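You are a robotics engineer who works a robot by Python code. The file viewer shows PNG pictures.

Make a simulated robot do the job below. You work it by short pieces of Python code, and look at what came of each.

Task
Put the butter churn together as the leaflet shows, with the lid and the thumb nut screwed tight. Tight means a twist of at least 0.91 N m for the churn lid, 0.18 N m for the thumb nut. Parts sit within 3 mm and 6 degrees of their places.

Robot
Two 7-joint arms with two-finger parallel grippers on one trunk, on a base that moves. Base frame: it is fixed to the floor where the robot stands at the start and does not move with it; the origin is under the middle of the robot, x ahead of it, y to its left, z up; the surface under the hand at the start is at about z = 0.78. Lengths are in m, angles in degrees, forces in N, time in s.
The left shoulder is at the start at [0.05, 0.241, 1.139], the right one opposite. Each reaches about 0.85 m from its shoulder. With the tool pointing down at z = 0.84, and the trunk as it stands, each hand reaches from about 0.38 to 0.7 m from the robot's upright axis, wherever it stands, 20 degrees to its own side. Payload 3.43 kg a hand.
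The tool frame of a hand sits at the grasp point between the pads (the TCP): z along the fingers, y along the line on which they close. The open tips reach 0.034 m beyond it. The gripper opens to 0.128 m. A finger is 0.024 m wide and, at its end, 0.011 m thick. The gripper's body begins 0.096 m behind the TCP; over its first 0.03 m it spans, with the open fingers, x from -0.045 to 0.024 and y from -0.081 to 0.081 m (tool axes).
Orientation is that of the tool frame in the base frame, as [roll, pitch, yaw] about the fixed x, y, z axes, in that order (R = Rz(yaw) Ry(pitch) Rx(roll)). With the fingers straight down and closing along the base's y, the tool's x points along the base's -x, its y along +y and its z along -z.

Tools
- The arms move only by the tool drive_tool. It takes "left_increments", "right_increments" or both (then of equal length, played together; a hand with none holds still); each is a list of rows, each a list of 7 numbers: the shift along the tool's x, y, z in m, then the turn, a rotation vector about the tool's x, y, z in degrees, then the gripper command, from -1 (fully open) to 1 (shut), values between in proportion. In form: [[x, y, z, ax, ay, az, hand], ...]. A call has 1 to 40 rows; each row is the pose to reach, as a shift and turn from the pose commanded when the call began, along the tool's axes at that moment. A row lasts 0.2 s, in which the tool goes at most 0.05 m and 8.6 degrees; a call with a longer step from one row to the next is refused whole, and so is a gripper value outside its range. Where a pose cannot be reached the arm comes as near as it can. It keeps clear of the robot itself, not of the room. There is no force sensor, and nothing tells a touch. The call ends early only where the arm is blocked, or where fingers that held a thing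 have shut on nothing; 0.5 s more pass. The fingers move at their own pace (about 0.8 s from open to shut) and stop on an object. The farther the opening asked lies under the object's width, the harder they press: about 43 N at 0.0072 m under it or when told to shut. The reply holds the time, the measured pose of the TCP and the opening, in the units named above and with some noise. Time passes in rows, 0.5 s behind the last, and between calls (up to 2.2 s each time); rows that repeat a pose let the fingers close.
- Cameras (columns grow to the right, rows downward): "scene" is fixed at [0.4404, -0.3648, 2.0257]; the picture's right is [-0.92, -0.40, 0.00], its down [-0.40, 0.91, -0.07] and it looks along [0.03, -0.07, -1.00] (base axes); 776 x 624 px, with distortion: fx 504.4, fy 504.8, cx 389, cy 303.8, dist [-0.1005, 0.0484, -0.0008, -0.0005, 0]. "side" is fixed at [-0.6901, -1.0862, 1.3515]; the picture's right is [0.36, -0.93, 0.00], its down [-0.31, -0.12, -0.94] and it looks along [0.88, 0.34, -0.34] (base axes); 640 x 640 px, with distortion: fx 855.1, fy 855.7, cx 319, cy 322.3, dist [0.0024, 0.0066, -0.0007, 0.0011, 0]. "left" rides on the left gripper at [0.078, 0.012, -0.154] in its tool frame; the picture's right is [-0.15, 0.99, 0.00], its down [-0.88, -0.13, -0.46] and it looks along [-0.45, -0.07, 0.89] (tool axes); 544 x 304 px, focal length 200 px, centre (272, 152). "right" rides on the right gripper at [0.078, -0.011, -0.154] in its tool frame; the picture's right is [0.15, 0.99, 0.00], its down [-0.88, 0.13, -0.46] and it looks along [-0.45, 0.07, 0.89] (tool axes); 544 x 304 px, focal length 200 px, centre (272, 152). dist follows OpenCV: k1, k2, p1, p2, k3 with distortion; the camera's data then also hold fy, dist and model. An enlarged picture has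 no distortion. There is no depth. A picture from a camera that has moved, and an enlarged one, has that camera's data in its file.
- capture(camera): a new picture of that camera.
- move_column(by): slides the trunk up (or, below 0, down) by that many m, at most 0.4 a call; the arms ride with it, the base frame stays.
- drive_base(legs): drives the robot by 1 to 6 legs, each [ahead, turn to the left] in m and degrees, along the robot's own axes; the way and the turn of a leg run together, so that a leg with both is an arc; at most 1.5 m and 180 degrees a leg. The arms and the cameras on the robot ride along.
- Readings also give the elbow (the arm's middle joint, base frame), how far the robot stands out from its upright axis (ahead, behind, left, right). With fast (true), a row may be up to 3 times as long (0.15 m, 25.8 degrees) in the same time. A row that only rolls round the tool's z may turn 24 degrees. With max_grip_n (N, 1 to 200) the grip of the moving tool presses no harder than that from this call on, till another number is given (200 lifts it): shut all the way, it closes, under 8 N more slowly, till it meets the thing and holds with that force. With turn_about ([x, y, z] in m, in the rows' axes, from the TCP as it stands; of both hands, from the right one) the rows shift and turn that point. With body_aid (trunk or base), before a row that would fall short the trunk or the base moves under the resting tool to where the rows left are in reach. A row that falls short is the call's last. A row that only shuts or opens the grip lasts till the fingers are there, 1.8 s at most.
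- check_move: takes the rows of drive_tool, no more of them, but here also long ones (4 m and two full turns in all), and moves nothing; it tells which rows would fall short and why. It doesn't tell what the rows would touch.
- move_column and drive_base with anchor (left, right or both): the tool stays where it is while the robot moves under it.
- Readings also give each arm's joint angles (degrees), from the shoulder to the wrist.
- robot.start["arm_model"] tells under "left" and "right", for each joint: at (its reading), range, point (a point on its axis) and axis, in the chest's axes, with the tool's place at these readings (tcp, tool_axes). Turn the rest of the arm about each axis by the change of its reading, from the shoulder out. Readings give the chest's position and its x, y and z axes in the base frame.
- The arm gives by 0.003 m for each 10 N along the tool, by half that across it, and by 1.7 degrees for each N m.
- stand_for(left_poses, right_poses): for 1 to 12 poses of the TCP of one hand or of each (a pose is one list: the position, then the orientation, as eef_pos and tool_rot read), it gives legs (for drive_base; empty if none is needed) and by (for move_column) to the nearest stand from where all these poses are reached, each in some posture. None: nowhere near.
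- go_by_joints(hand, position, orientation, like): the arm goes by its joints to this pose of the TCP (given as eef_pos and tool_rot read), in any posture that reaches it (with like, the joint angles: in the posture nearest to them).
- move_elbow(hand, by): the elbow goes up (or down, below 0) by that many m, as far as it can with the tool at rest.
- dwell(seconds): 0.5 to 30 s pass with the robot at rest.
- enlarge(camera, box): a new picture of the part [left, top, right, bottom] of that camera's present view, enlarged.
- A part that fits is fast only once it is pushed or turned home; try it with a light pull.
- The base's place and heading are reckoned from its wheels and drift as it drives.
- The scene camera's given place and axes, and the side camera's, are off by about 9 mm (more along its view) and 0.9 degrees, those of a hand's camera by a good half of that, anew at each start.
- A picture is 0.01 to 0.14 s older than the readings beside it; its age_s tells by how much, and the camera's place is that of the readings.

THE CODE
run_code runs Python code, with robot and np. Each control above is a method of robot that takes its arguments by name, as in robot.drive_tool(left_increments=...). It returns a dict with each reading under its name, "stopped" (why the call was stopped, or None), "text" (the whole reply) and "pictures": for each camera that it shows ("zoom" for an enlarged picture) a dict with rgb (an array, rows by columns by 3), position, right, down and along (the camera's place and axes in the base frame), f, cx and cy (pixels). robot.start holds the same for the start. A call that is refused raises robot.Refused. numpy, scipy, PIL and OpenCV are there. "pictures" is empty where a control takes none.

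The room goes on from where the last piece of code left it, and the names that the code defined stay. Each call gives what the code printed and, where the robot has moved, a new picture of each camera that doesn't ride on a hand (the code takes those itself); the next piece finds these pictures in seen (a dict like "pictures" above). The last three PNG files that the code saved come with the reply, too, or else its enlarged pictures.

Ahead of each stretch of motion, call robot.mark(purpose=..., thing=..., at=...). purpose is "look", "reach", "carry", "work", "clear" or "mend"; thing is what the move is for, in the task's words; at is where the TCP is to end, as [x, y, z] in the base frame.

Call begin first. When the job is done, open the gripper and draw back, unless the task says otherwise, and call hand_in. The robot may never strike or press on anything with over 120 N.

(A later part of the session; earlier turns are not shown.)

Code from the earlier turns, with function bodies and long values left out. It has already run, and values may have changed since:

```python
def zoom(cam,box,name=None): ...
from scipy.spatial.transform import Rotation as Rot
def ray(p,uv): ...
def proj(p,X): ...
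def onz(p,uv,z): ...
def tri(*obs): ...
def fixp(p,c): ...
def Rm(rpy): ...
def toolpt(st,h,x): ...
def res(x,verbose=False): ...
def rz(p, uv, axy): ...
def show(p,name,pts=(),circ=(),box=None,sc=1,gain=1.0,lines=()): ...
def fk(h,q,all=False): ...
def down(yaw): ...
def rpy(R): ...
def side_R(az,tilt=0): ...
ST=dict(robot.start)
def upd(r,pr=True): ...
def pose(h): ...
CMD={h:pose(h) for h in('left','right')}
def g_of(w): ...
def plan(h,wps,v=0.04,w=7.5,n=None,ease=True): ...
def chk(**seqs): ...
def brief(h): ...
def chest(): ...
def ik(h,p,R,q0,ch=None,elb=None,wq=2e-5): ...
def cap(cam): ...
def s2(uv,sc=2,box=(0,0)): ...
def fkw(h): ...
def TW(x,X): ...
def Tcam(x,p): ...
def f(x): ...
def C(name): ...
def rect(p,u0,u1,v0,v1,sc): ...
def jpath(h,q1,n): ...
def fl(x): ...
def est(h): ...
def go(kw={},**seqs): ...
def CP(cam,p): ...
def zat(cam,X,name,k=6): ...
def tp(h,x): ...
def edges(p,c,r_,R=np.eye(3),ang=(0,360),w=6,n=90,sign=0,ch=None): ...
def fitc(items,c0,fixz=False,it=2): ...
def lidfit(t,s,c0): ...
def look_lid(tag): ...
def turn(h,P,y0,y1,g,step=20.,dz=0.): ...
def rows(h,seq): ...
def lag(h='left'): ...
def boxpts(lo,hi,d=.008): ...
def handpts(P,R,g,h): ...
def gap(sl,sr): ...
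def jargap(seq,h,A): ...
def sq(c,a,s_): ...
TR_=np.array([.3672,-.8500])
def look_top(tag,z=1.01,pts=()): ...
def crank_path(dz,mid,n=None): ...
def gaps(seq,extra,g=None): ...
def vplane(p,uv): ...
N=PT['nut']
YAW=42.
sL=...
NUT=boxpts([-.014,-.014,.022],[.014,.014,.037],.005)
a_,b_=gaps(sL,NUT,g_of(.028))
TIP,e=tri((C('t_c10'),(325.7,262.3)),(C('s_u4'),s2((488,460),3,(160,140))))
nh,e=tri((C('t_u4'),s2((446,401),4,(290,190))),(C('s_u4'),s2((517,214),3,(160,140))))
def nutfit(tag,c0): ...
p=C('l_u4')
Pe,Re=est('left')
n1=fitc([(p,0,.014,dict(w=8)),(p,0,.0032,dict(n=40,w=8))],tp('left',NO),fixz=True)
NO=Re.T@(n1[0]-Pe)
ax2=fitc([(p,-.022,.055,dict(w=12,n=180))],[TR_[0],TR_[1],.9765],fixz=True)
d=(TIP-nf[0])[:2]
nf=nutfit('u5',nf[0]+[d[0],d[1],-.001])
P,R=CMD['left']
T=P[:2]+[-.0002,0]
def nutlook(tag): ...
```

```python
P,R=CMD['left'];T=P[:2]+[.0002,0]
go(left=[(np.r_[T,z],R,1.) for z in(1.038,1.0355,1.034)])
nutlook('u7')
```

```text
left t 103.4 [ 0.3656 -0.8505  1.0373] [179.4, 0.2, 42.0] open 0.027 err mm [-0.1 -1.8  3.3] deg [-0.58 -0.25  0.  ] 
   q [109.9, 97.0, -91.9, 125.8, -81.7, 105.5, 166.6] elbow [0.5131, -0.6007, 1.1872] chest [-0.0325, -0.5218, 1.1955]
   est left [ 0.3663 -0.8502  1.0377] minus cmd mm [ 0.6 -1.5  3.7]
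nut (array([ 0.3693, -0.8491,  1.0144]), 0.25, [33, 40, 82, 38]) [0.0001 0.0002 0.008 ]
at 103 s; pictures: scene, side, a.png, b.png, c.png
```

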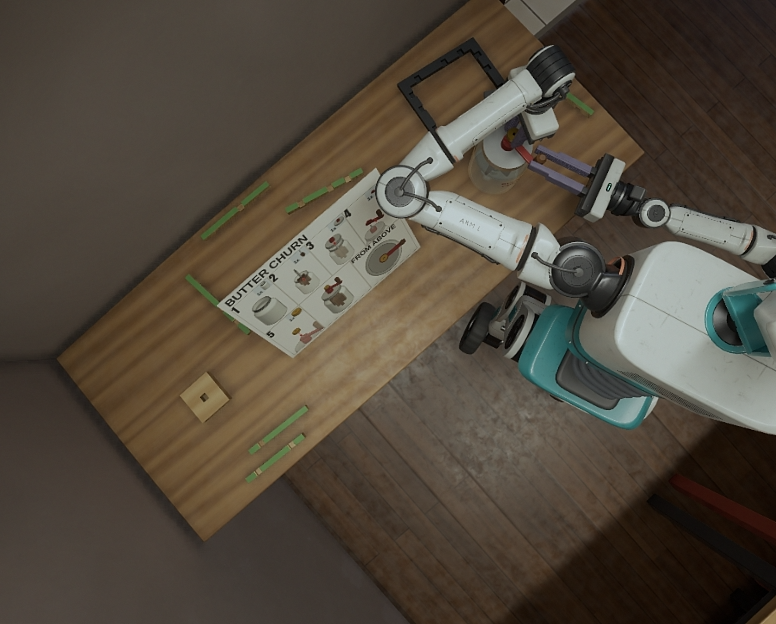

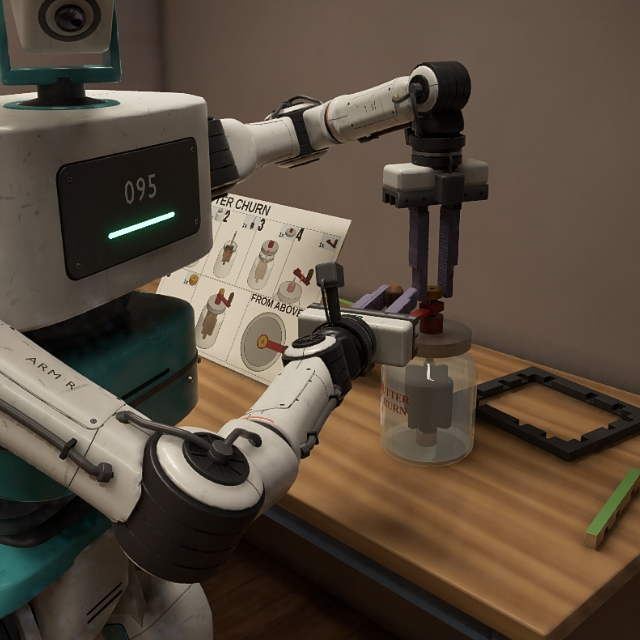

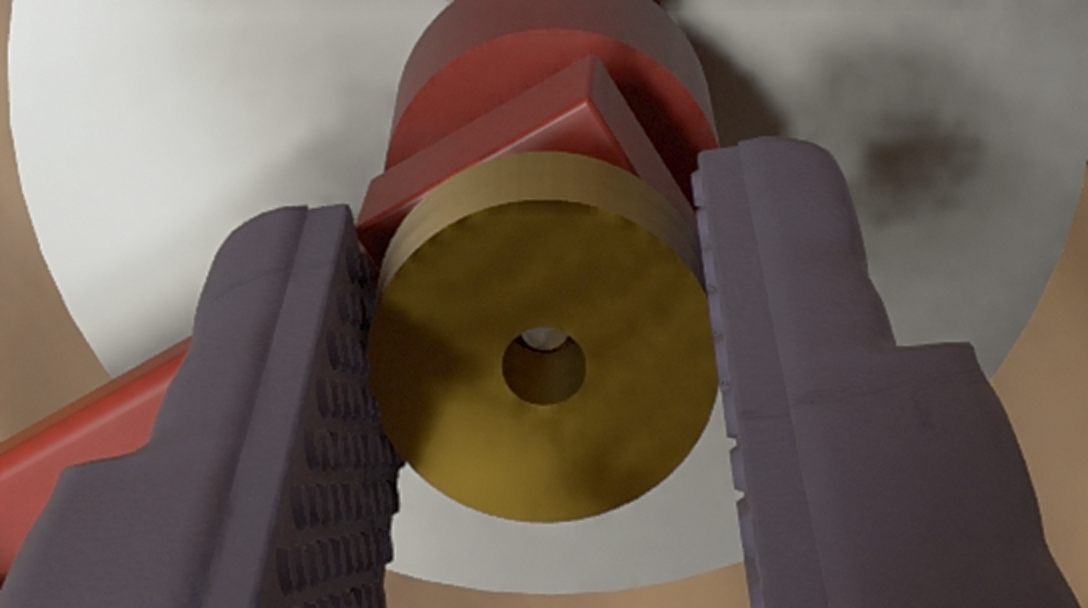

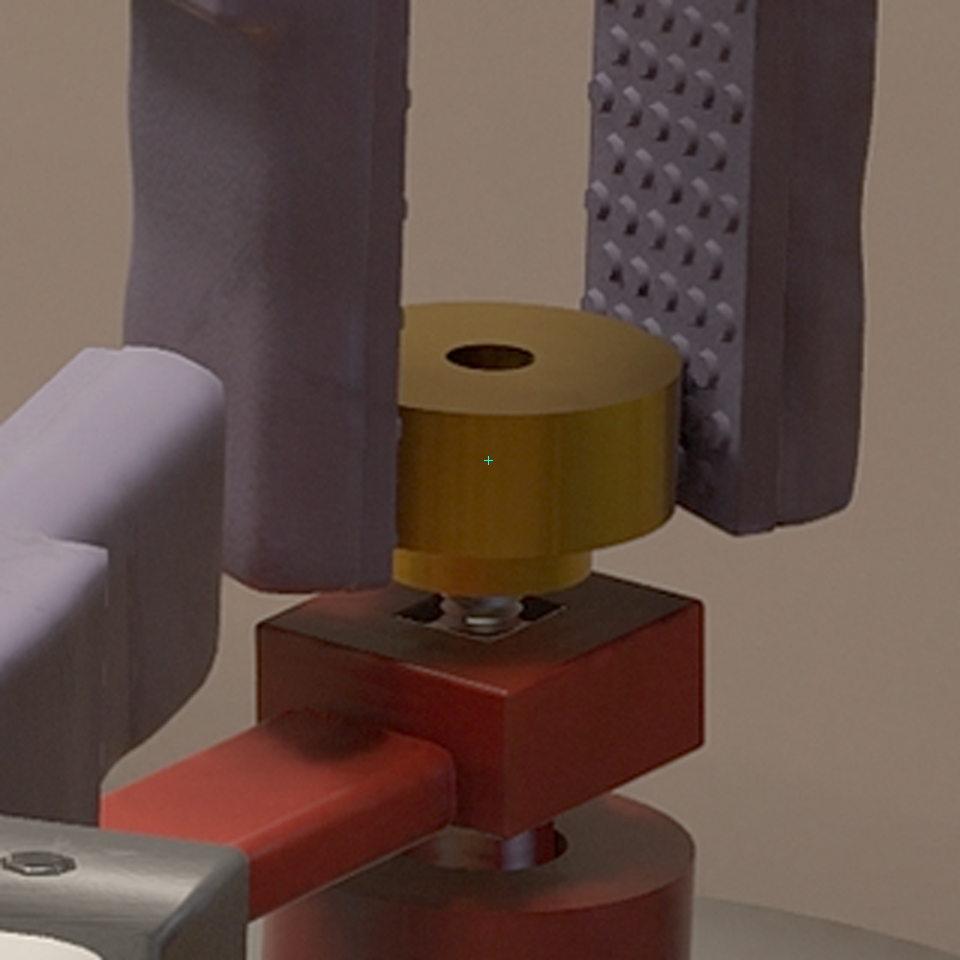

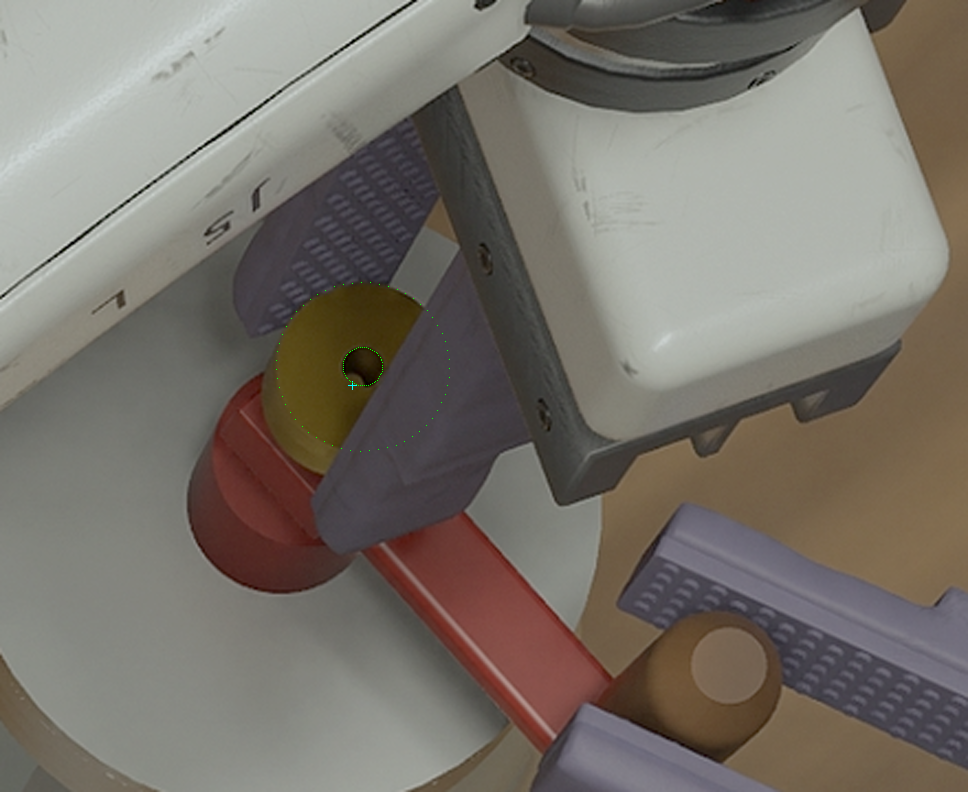

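```python
def turnc(P,y0,y1,g,c,step=20.,dz=0.):
    c=np.array([c[0],c[1],0]);ctr=np.array(P)+down(y0)@c
    return [(p-R_@c,R_,g_) for p,R_,g_ in turn('left',ctr,y0,y1,g,step,dz)]
P,R=CMD['left']
sL=turnc(P,YAW,YAW-328,1.,NO,dz=0.)
if 'every row' in chk(left=sL)['text']:
    go(left=sL);YAW-=328
print('lag',lag());brief('right');nutlook('u8')
```

```text
every row is in reach
left t 107.4 [ 0.3669 -0.8496  1.0355] [180.0, 0.6, 74.1] open 0.0269 err mm [ 0.7 -0.7  1.5] deg [-0.58  0.16  0.1 ] 
   q [113.4, 97.1, -95.2, 125.6, -81.8, 105.8, -161.3] elbow [0.5125, -0.6011, 1.1848] chest [-0.0332, -0.5215, 1.1928]
   est left [ 0.3668 -0.8502  1.0368] minus cmd mm [ 0.6 -1.3  2.8]
lag 0.14
right t 107.4 [ 0.28   -0.816   1.0182] [32.9, -89.7, 144.0] open 0.0252 err mm [-0.6  1.7 -0.8] deg [-0.18 -0.24 -0.1 ] 
   q [60.7, -4.7, -97.6, 93.9, 135.0, 10.0, 105.5] elbow [-0.2554, -0.8202, 1.0387] chest [-0.0332, -0.5215, 1.1928]
nut (array([ 0.3695, -0.8489,  1.0135]), 0.25, [39, 3, 43, 50]) [0.0002 0.0003 0.0071]
at 107 s; pictures: scene, side, a.png, b.png, c.png
```

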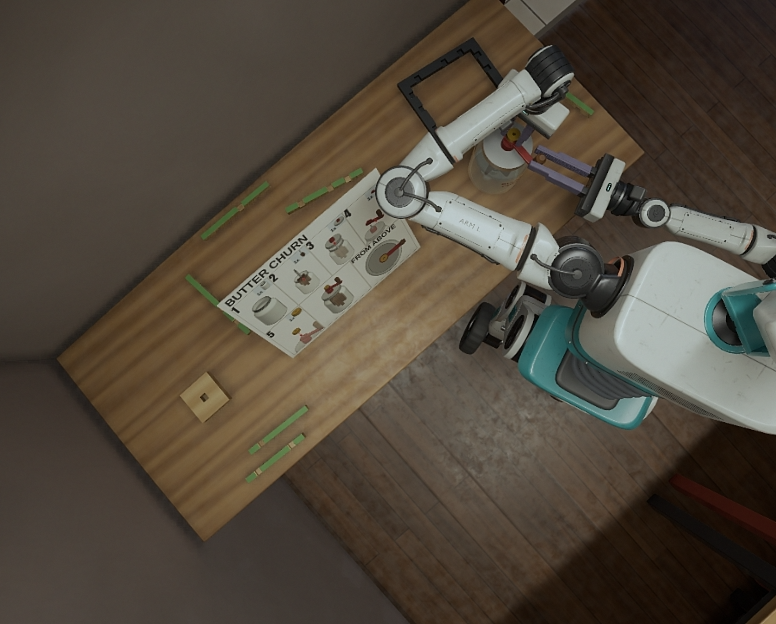

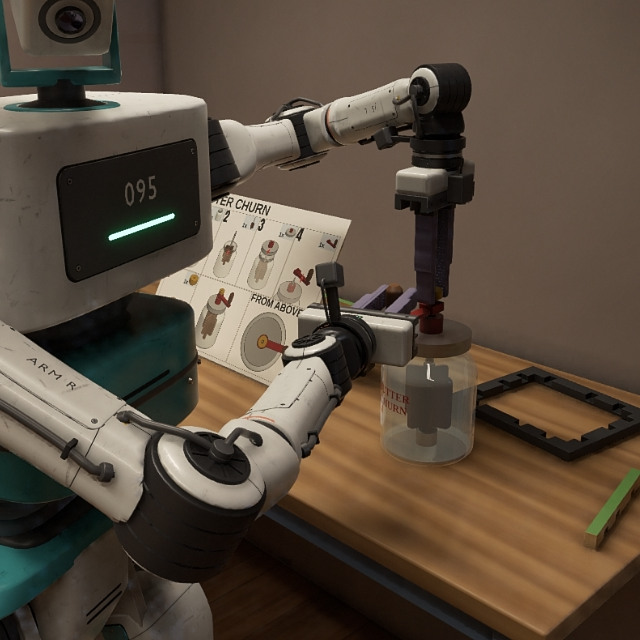

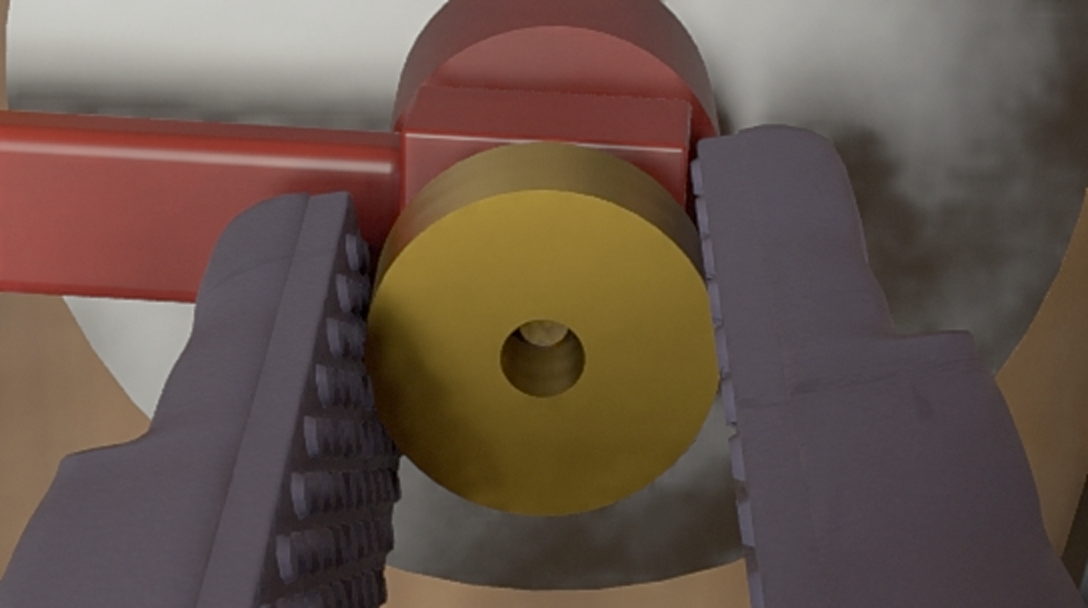

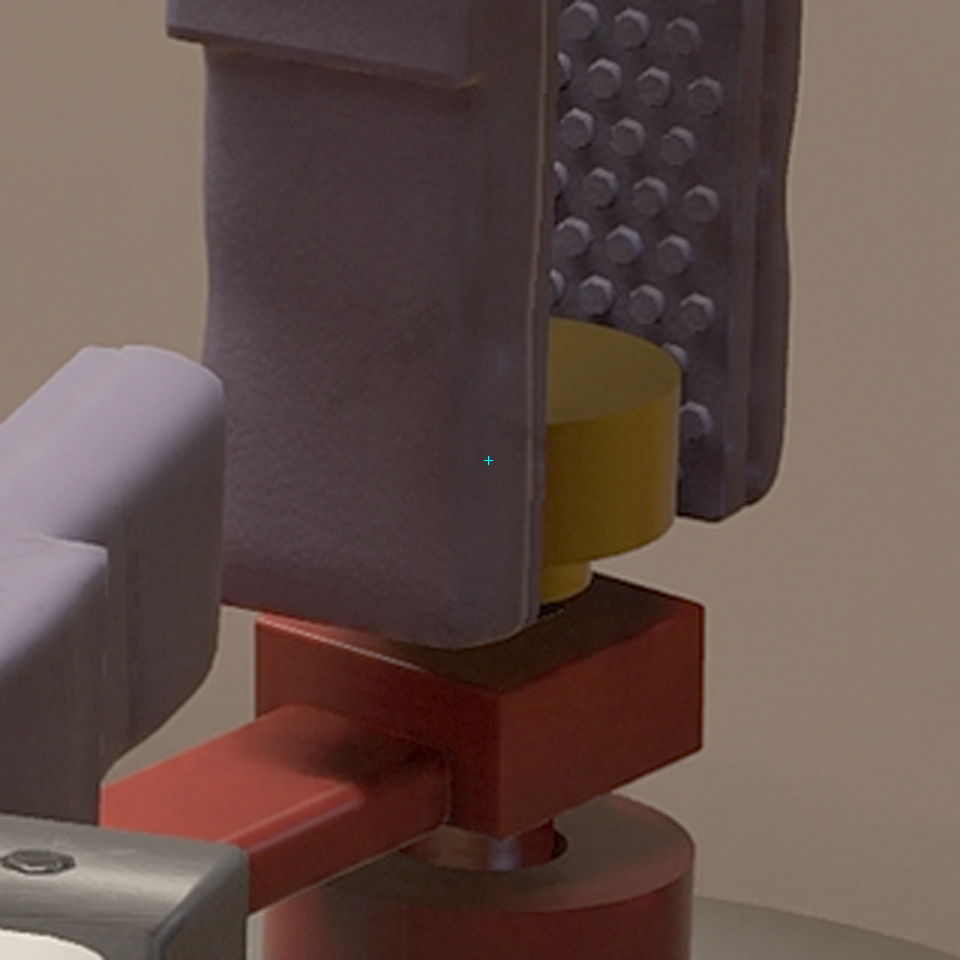

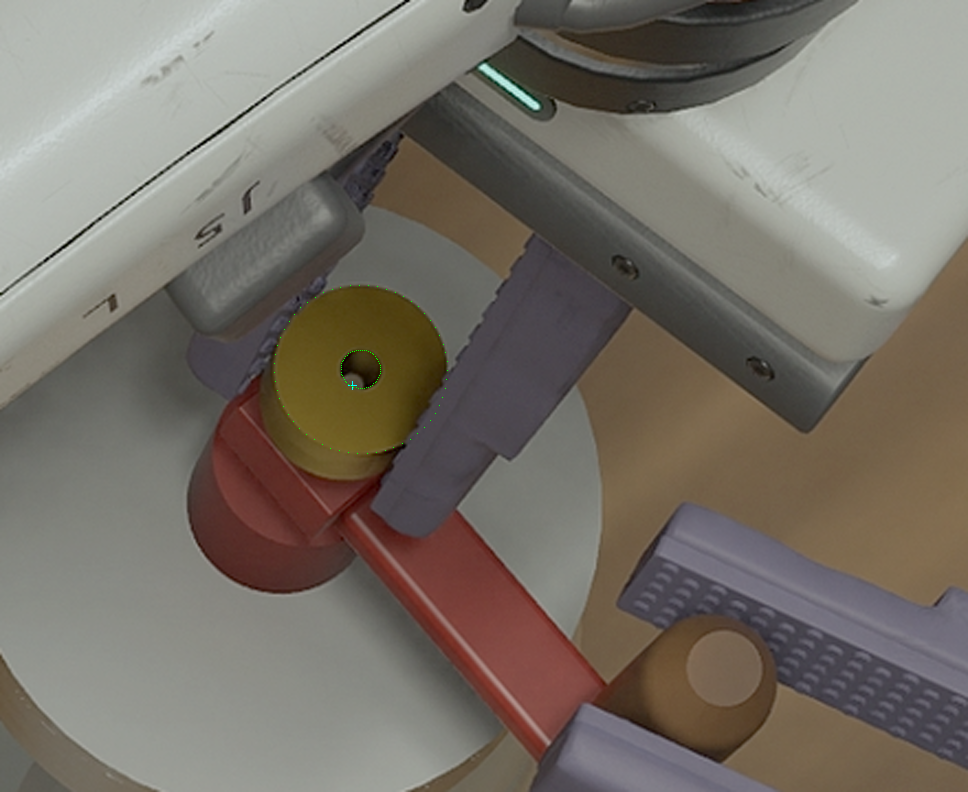

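```python
CXY=np.array([.3665,-.8481]);gop=g_of(.037)
def nut_now(tag):
    c0=np.r_[TIP[:2],NZ];zat('side',[TIP[0],TIP[1],1.0],'s_'+tag,6);zat('scene',[TIP[0],TIP[1],1.0],'t_'+tag,6)
    nf=nutfit(tag,c0);print('   nut',nf);return nf[0]
def regrip(y_to,tag):
    global YAW,NO,NZ
    P,R=CMD['left'];Pc=np.r_[CXY,NZ+.0245];P0=np.r_[P[:2],Pc[2]]
    s1=[(P0,R,1.),(P0,R,gop)]
    t=turn('left',P0,YAW,y_to,gop,step=23);s1+=[(P0+(Pc-P0)*(i+1)/len(t),a[1],gop) for i,a in enumerate(t)]
    s1+=[(Pc,down(y_to),1.)]
    r=go(left=s1);YAW=y_to;assert not r['stopped']
    p=zat('left',tp('left',[0,0,.0216]),'l_'+tag,6);Pe,Re=est('left')
    n1=fitc([(p,0,.014,dict(w=12)),(p,0,.0032,dict(n=40,w=10))],tp('left',[0,0,.0216]),fixz=True);NO=Re.T@(n1[0]-Pe);print('   in hand',NO)
    assert np.linalg.norm(NO[:2])<.0025
    NZ=nut_now(tag)[2]
def stroke(a,step=22.):
    global YAW,NZ
    r=go(left=turnc(CMD['left'][0],YAW,YAW-a,1.,NO,step=step,dz=-a/360*.0016));YAW-=a;NZ-=a/360*.001
    print('   lag',lag());assert not r['stopped']
NZ=1.0135
for k in range(2):
    regrip(42.,'v%d'%k);stroke(332)
    if lag()>.45: break
nutlook('u9')
```

```text
left t 112.4 [ 0.3667 -0.8492  1.0376] [179.8, 0.1, 42.2] open 0.0274 err mm [ 0.2 -1.1 -0.4] deg [-0.22 -0.06  0.2 ] 
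   q [111.0, 97.0, -92.4, 125.5, -81.3, 106.3, 166.7] elbow [0.5127, -0.6004, 1.1885] chest [-0.0328, -0.522, 1.1926]
   est left [ 0.3674 -0.849   1.0391] minus cmd mm [ 0.9 -0.9  1.1]
   in hand [-0.0001 -0.      0.0216]
   nut (array([ 0.3694, -0.8491,  1.0135]), 0.26, [34, 40, 80, 40])
left t 116.2 [ 0.3673 -0.8494  1.0349] [-180.0, 0.3, 69.9] open 0.0268 err mm [ 0.8 -1.3 -1.6] deg [-0.28  0.1  -0.1 ] 
   q [117.0, 97.2, -98.5, 125.6, -82.0, 106.4, -165.5] elbow [0.5125, -0.6012, 1.1839] chest [-0.033, -0.5211, 1.195]
   est left [ 0.3672 -0.8497  1.0364] minus cmd mm [ 0.7 -1.7 -0.1]
   lag -0.07
left t 121.4 [ 0.3675 -0.8489  1.0349] [179.5, 0.0, 42.1] open 0.0268 err mm [ 1.  -0.8 -2.2] deg [-0.37 -0.33  0.1 ] 
   q [111.9, 97.0, -93.4, 125.8, -81.7, 106.2, 166.9] elbow [0.5124, -0.6018, 1.1839] chest [-0.0324, -0.5212, 1.1938]
   est left [ 0.3673 -0.8491  1.0376] minus cmd mm [ 0.8 -1.   0.4]
   in hand [-0.0002 -0.0001  0.0216]
   nut (array([ 0.3693, -0.849 ,  1.0126]), 0.25, [32, 40, 79, 39])
left t 125.2 [ 0.365 -0.848  1.035] [179.8, 0.0, 69.8] open 0.0268 err mm [-1.4  0.  -0.6] deg [-0.07 -0.19 -0.2 ] 
   q [111.9, 97.0, -93.9, 125.7, -81.7, 105.9, -165.6] elbow [0.515, -0.6012, 1.1854] chest [-0.0329, -0.5218, 1.1924]
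   est left [ 0.3662 -0.8488  1.0361] minus cmd mm [-0.2 -0.8  0.5]
   lag -0.24
nut (array([ 0.3693, -0.8491,  1.0117]), 0.26, [40, 14, 41, 50]) [0.0001 0.0001 0.0053]
at 125 s; pictures: scene, side, a.png, b.png, c.png
```

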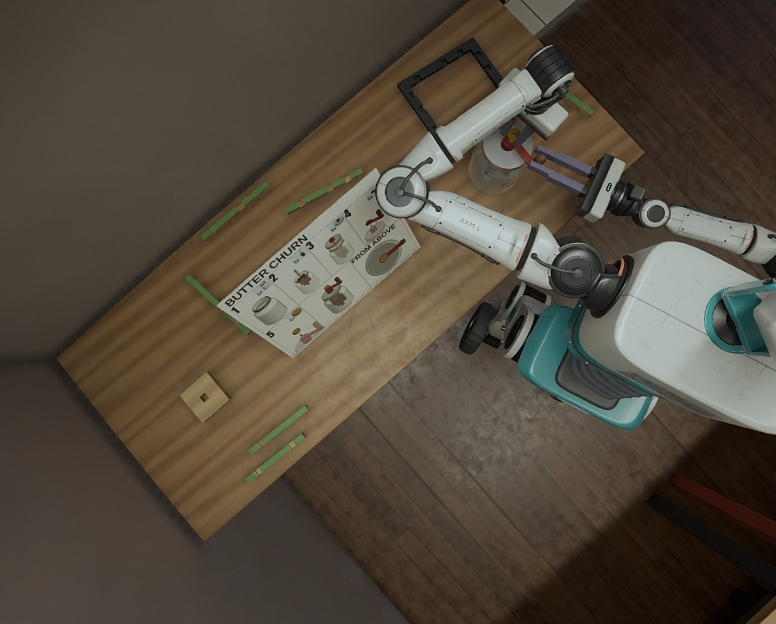

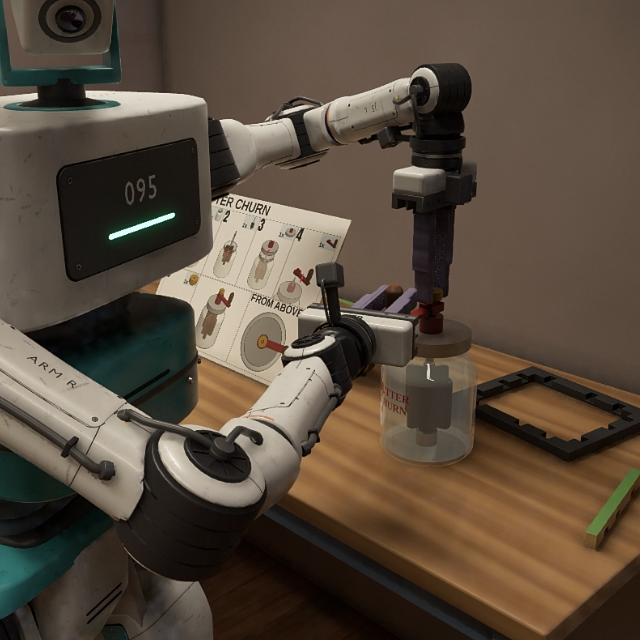

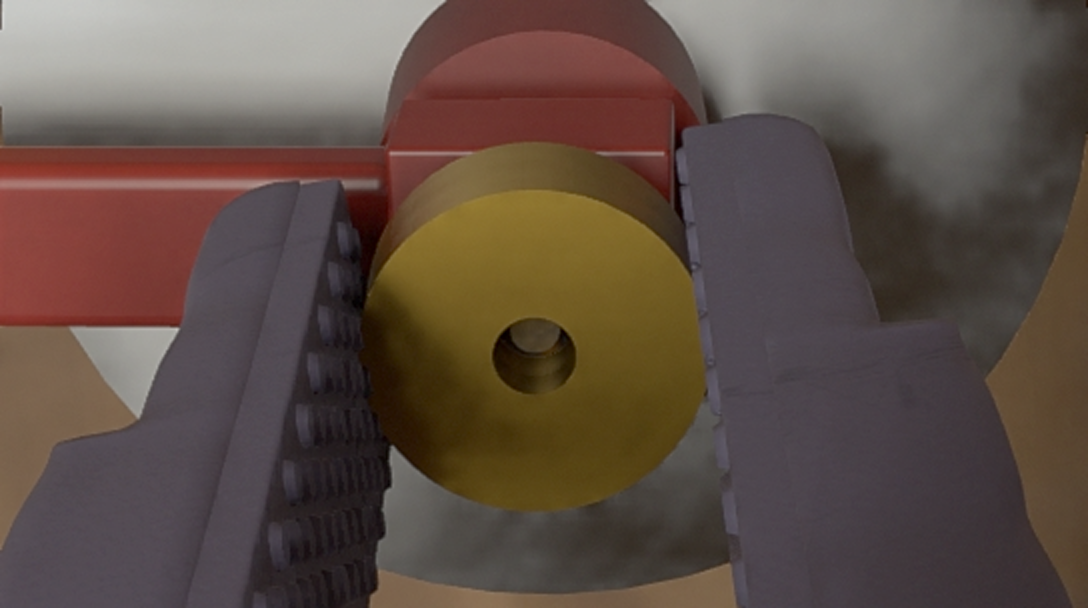

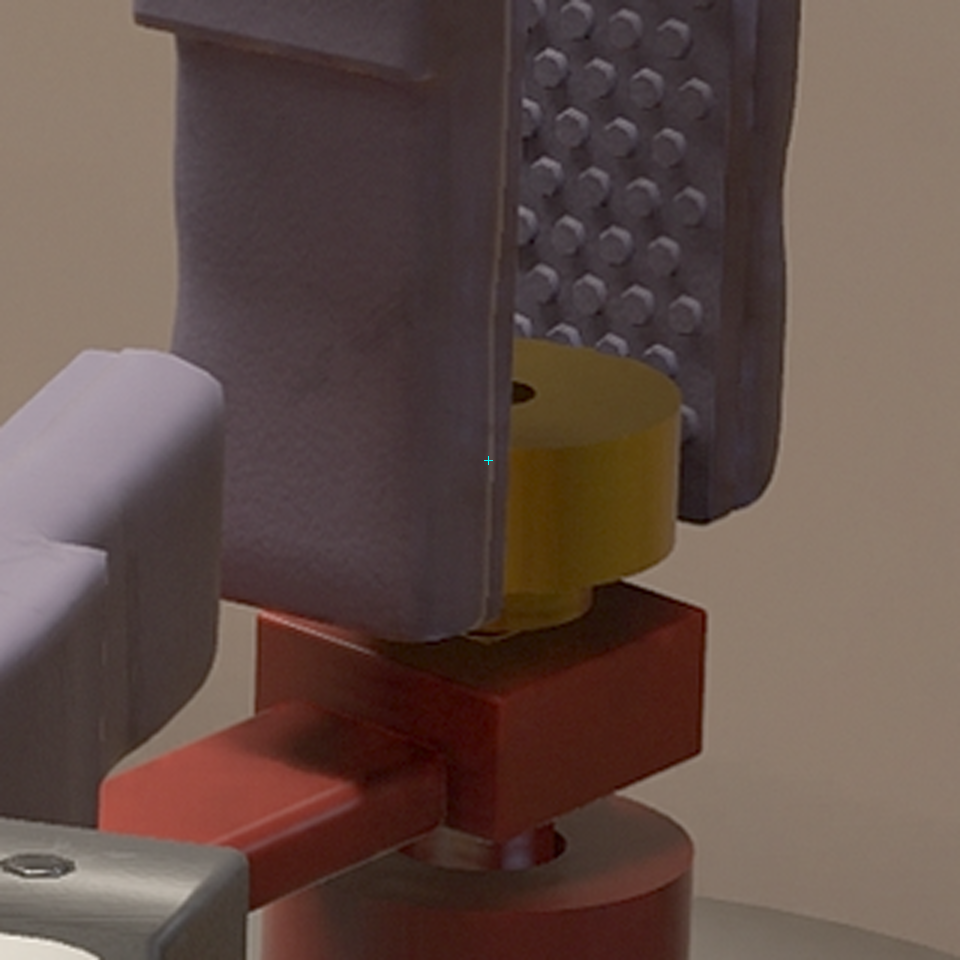

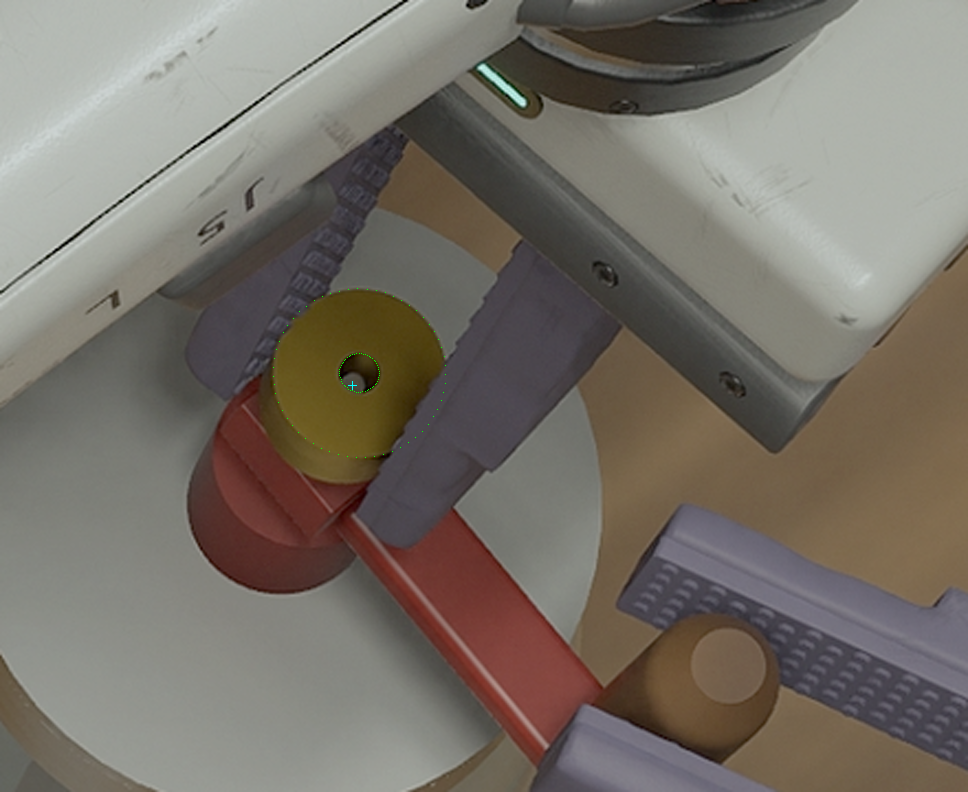

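```python
NZ=1.0117
regrip(42.,'v2');stroke(332);brief('right');nutlook('u10')
```

```text
left t 130.4 [ 0.3655 -0.8485  1.0352] [179.9, -0.2, 42.1] open 0.0269 err mm [-1.  -0.4 -1. ] deg [ 0.06 -0.22  0.1 ] 
   q [110.1, 96.7, -92.1, 125.4, -81.5, 106.0, 166.6] elbow [0.5117, -0.6006, 1.1856] chest [-0.0333, -0.5219, 1.1936]
   est left [ 0.3667 -0.8493  1.0368] minus cmd mm [ 0.2 -1.2  0.6]
   in hand [-0.0005 -0.0001  0.0216]
   nut (array([ 0.3692, -0.8494,  1.0117]), 0.25, [38, 40, 81, 42])
left t 134.4 [ 0.367  -0.8492  1.0345] [179.8, 0.1, 70.0] open 0.0268 err mm [ 0.7 -1.3 -0.2] deg [-0.16 -0.15  0.  ] 
   q [116.2, 97.1, -97.9, 125.7, -81.9, 106.5, -165.4] elbow [0.5136, -0.6016, 1.1809] chest [-0.0336, -0.5218, 1.1933]
   est left [ 0.3669 -0.8489  1.0357] minus cmd mm [ 0.5 -1.   1. ]
   lag -0.06
right t 134.4 [ 0.2799 -0.8163  1.0176] [30.1, -89.8, 146.8] open 0.0249 err mm [-0.7  1.4 -1.4] deg [-0.11 -0.17 -0.1 ] 
   q [61.1, -4.7, -98.0, 93.9, 133.8, 10.3, 107.1] elbow [-0.2545, -0.8199, 1.0404] chest [-0.0336, -0.5218, 1.1933]
nut (array([ 0.3693, -0.8483,  1.0124]), 0.3, [37, 1, 28, 50]) [0.     0.0009 0.006 ]
at 134 s; pictures: scene, side, a.png, b.png, c.png
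```

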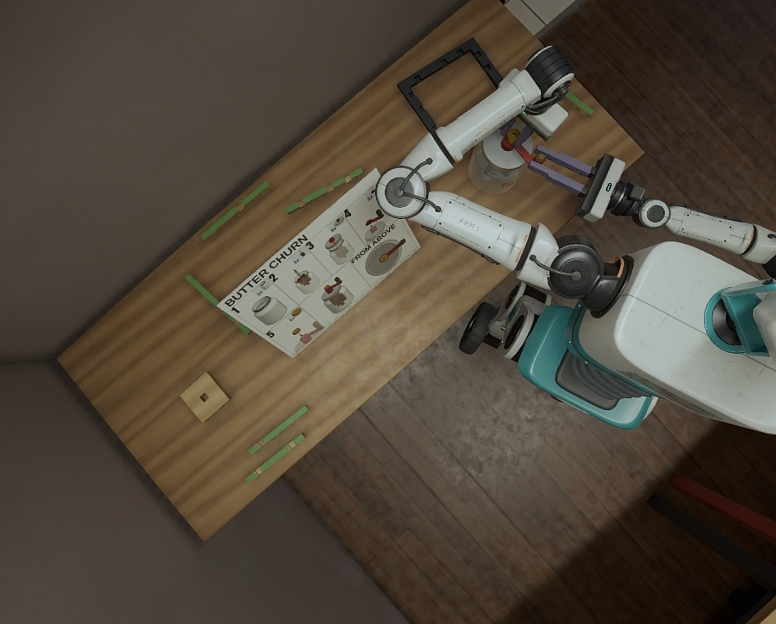

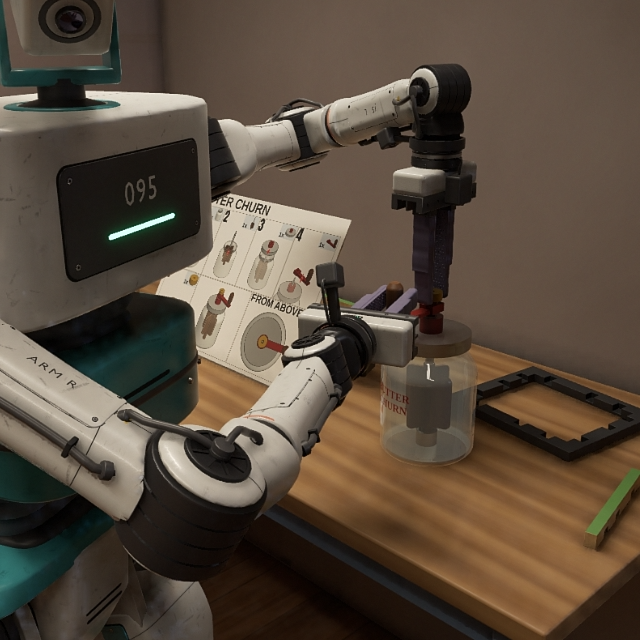

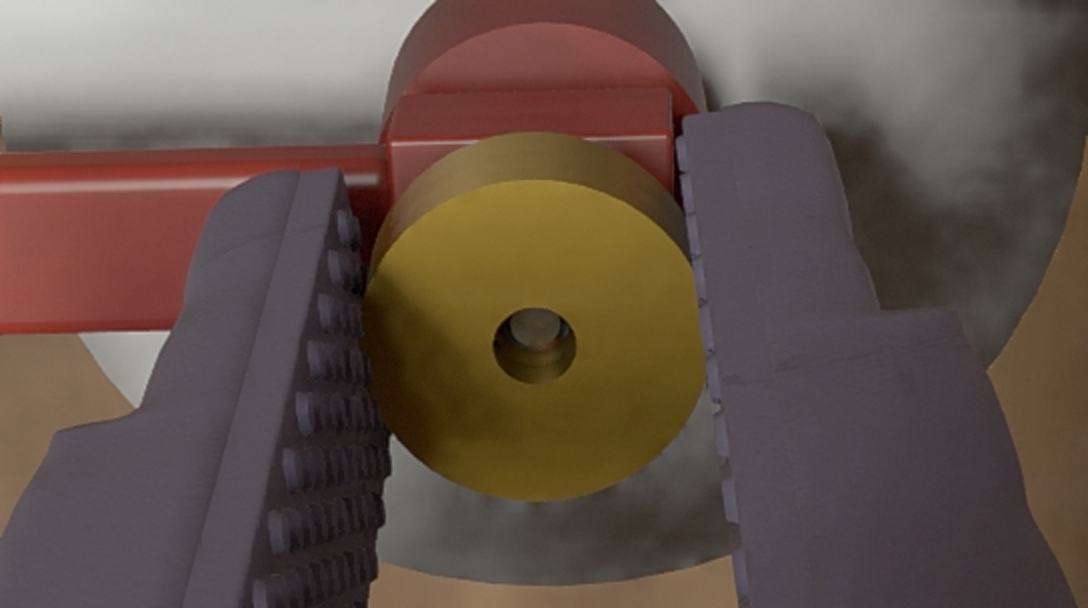

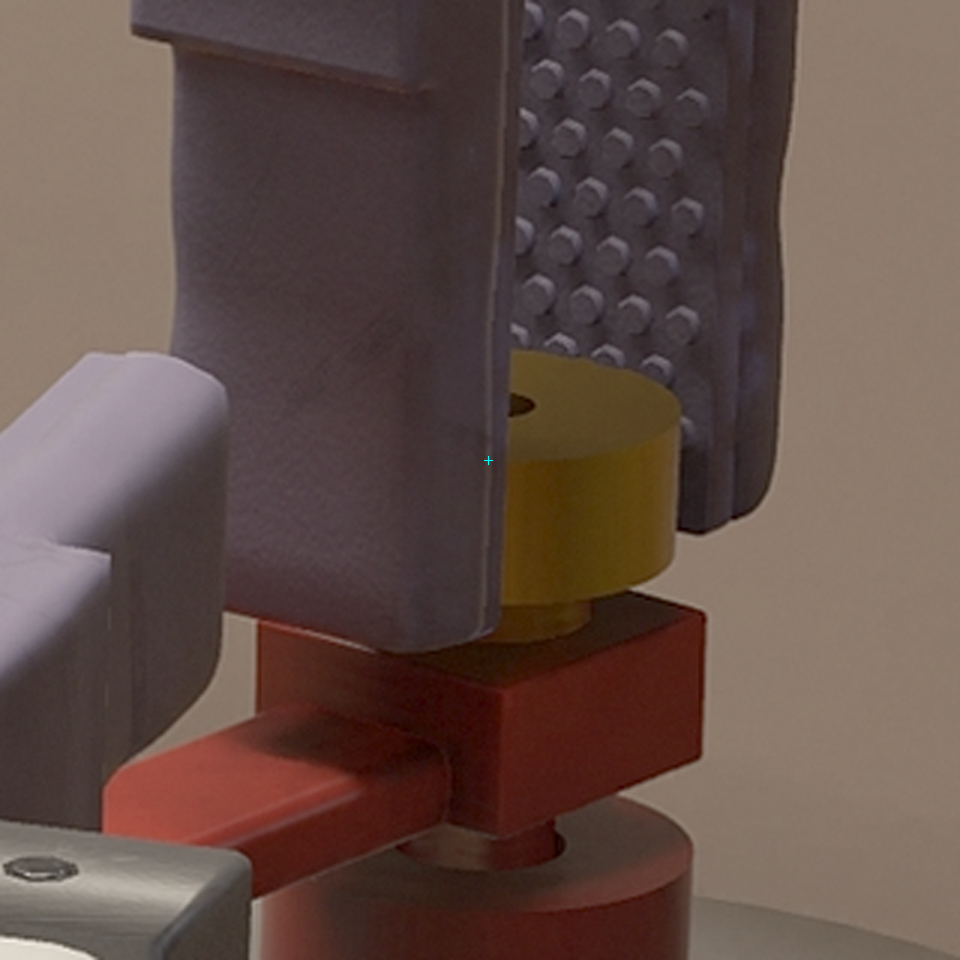

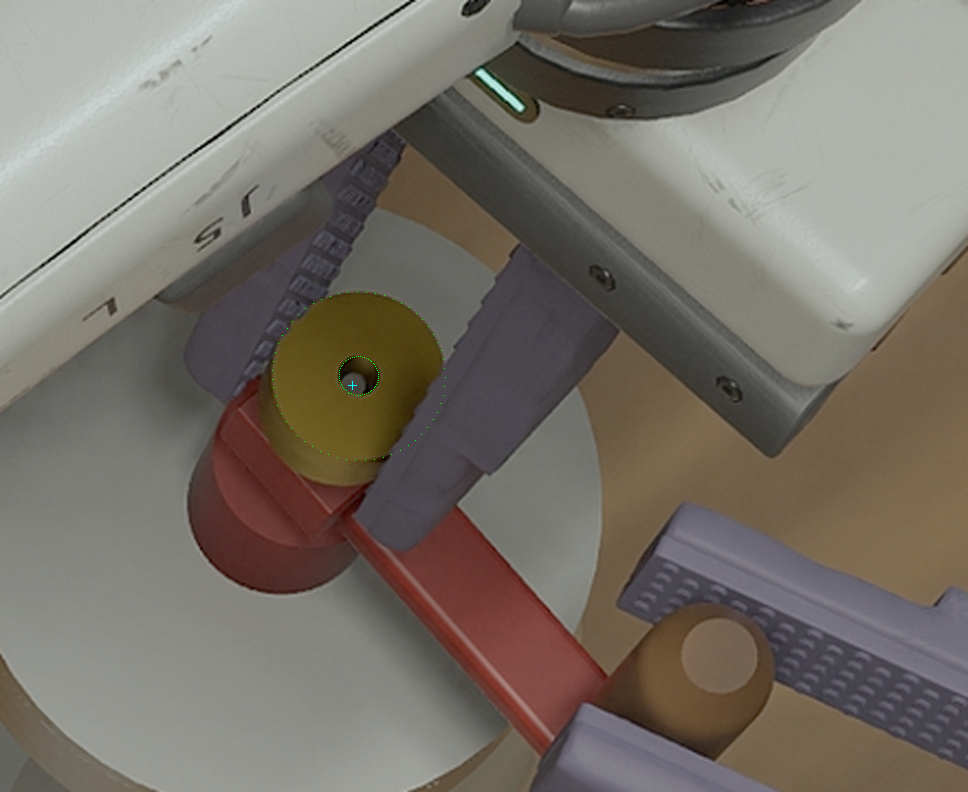

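```python
NZ=1.0108
_nn=nut_now
def nut_now(tag): return np.r_[TIP[:2],NZ]
regrip(-50.,'v3')
def qlag():
    return round(float(np.degrees(Rot.from_matrix(fkw('left')[1]@CMD['left'][1].T).as_rotvec())[2]),2)
print('base lag',lag(),qlag())
stroke(95);brief('right');print(qlag())
if lag()<.6: stroke(25,13);brief('right');print(qlag())
nutlook('u11')
```

```text
left t 138.9 [ 0.367  -0.8496  1.0345] [179.9, 0.0, -50.2] open 0.0268 err mm [ 0.5 -1.5 -0.8] deg [-0.06  0.08 -0.2 ] 
   q [108.7, 97.0, -91.0, 125.6, -81.5, 105.5, 74.3] elbow [0.5128, -0.5994, 1.1874] chest [-0.0335, -0.5219, 1.1939]
   est left [ 0.3669 -0.8493  1.0356] minus cmd mm [ 0.4 -1.2  0.3]
   in hand [ 0.0018 -0.0001  0.0216]
base lag -0.2 -0.21
left t 140.5 [ 0.3693 -0.8491  1.0333] [-179.8, -0.2, -145.1] open 0.0268 err mm [ 0.1 -0.7 -1.6] deg [-0.28  0.05 -0.1 ] 
   q [104.2, 97.2, -86.4, 125.3, -81.2, 105.1, -21.2] elbow [0.5099, -0.6, 1.1877] chest [-0.0336, -0.5218, 1.1912]
   est left [ 0.3691 -0.8496  1.0367] minus cmd mm [-0.1 -1.2  1.8]
   lag -0.13
right t 140.5 [ 0.2799 -0.8162  1.0181] [24.3, -89.7, 152.7] open 0.025 err mm [-0.7  1.5 -0.9] deg [-0.14 -0.27 -0.  ] 
   q [61.6, -4.7, -98.2, 94.2, 134.0, 10.6, 107.4] elbow [-0.2547, -0.8204, 1.0431] chest [-0.0336, -0.5218, 1.1912]
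-0.15
left t 141.3 [ 0.369  -0.8497  1.0333] [-179.8, -0.1, -169.8] open 0.0268 err mm [-0.5 -0.6 -1.5] deg [-0.21  0.06  0.2 ] 
   q [102.8, 97.1, -85.3, 125.1, -81.1, 104.9, -46.0] elbow [0.5142, -0.5957, 1.1902] chest [-0.0335, -0.5215, 1.1913]
   est left [ 0.369  -0.85    1.0361] minus cmd mm [-0.4 -0.9  1.4]
   lag 0.18
right t 141.3 [ 0.2801 -0.8159  1.0181] [27.1, -89.6, 149.6] open 0.0254 err mm [-0.5  1.8 -0.9] deg [-0.2  -0.35 -0.3 ] 
   q [61.6, -4.8, -98.2, 94.1, 134.0, 10.6, 107.4] elbow [-0.2534, -0.8208, 1.0406] chest [-0.0335, -0.5215, 1.1913]
0.15
nut (array([ 0.3709, -0.8487,  1.0119]), 0.58, [18, 0, 11, 32]) [0.0016 0.0005 0.0055]
at 141 s; pictures: scene, side, a.png, b.png, c.png
```

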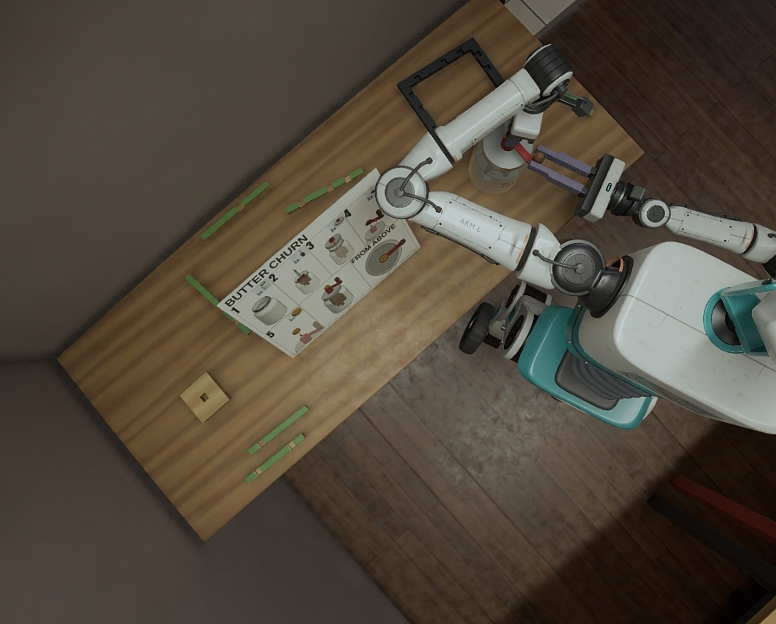

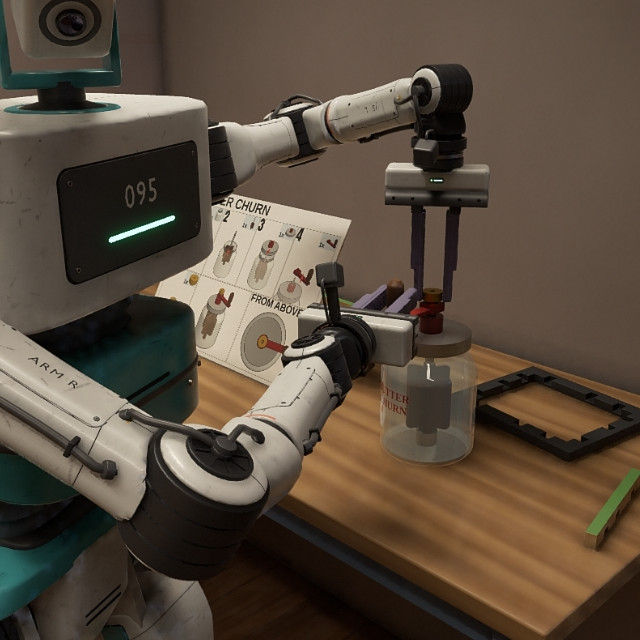

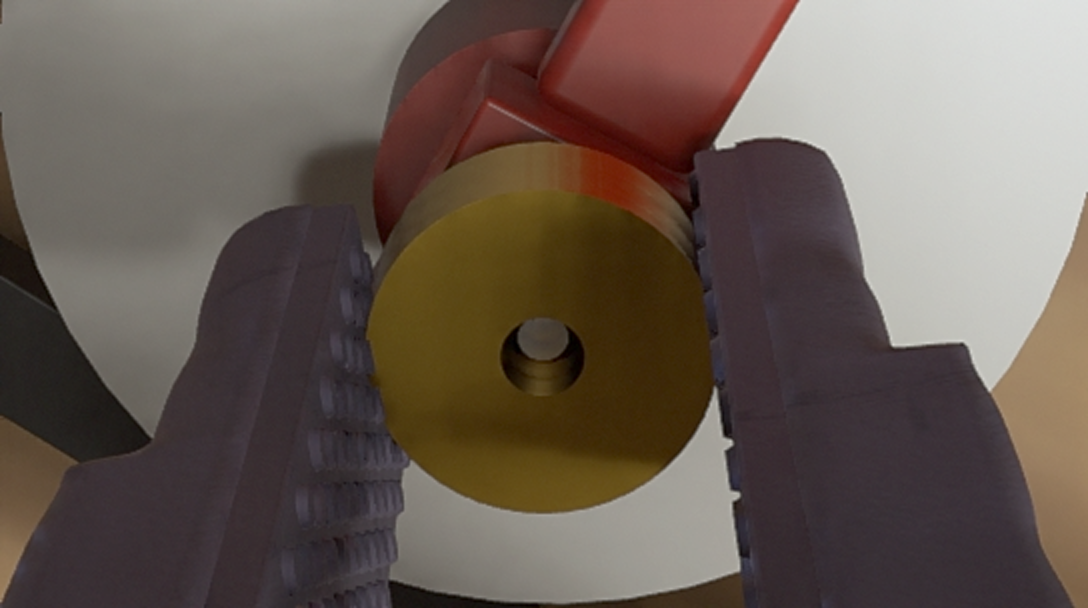

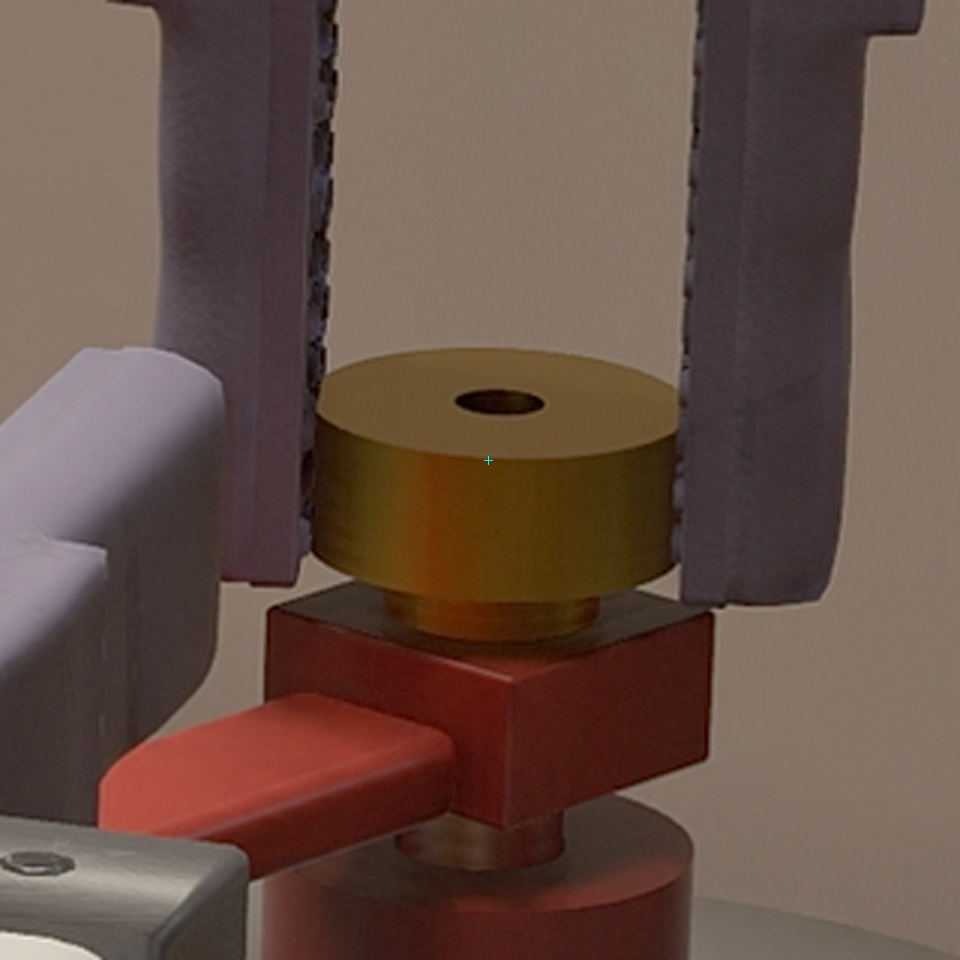

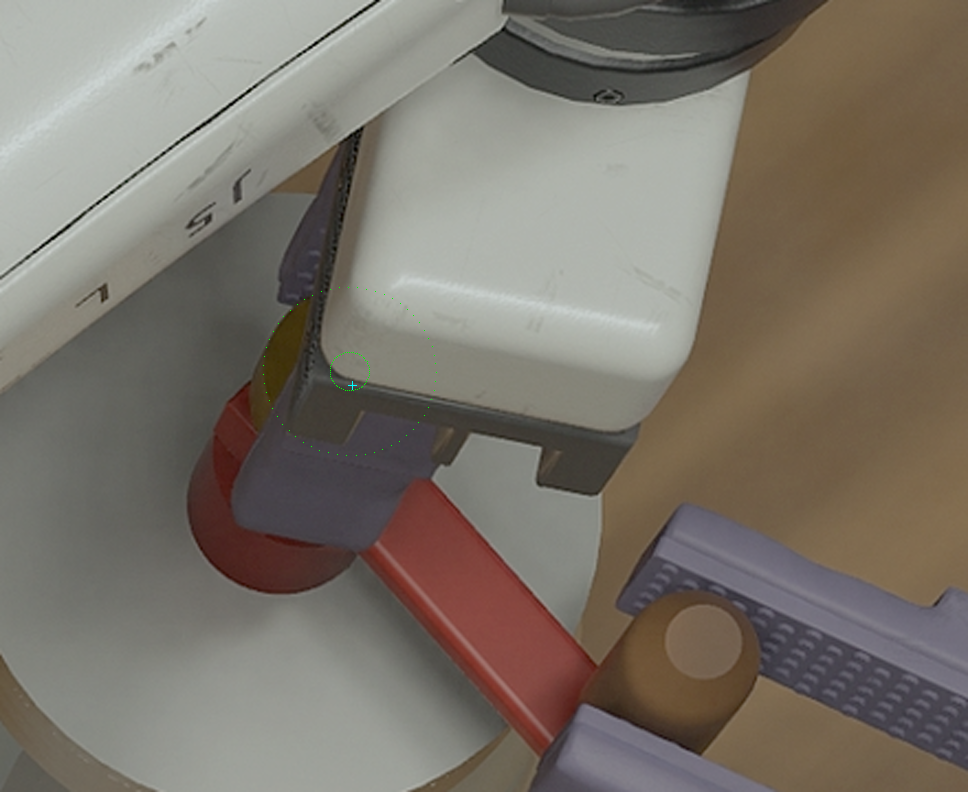

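```python
P,R=CMD['left'];P=P+[-.0007,.0002,-.0005]
go(left=[(P,down(YAW-6),1.),(P,down(YAW-13),1.)]);YAW-=13
print('lag',lag(),qlag());brief('right');nutlook('u12')
```

```text
left t 142.1 [ 0.3688 -0.8492  1.0333] [-179.6, -0.1, 177.2] open 0.0268 err mm [ 0.  -0.3 -1. ] deg [-0.39  0.12  0.2 ] 
   q [102.1, 97.3, -84.6, 125.4, -81.1, 104.7, -58.9] elbow [0.5118, -0.5978, 1.1906] chest [-0.0334, -0.5216, 1.1913]
   est left [ 0.3687 -0.8494  1.0359] minus cmd mm [-0.1 -0.5  1.7]
lag 0.19 0.18
right t 142.1 [ 0.28   -0.8159  1.0179] [26.0, -89.8, 150.9] open 0.0254 err mm [-0.6  1.8 -1.1] deg [-0.1  -0.17 -0.1 ] 
   q [61.6, -4.7, -98.2, 94.2, 134.0, 10.5, 107.4] elbow [-0.2534, -0.8208, 1.0406] chest [-0.0334, -0.5216, 1.1913]
nut (array([ 0.3694, -0.8491,  1.0122]), 0.56, [5, 3, 15, 7]) [0.0001 0.0001 0.0058]
at 142 s; pictures: scene, side, a.png, b.png, c.png
```

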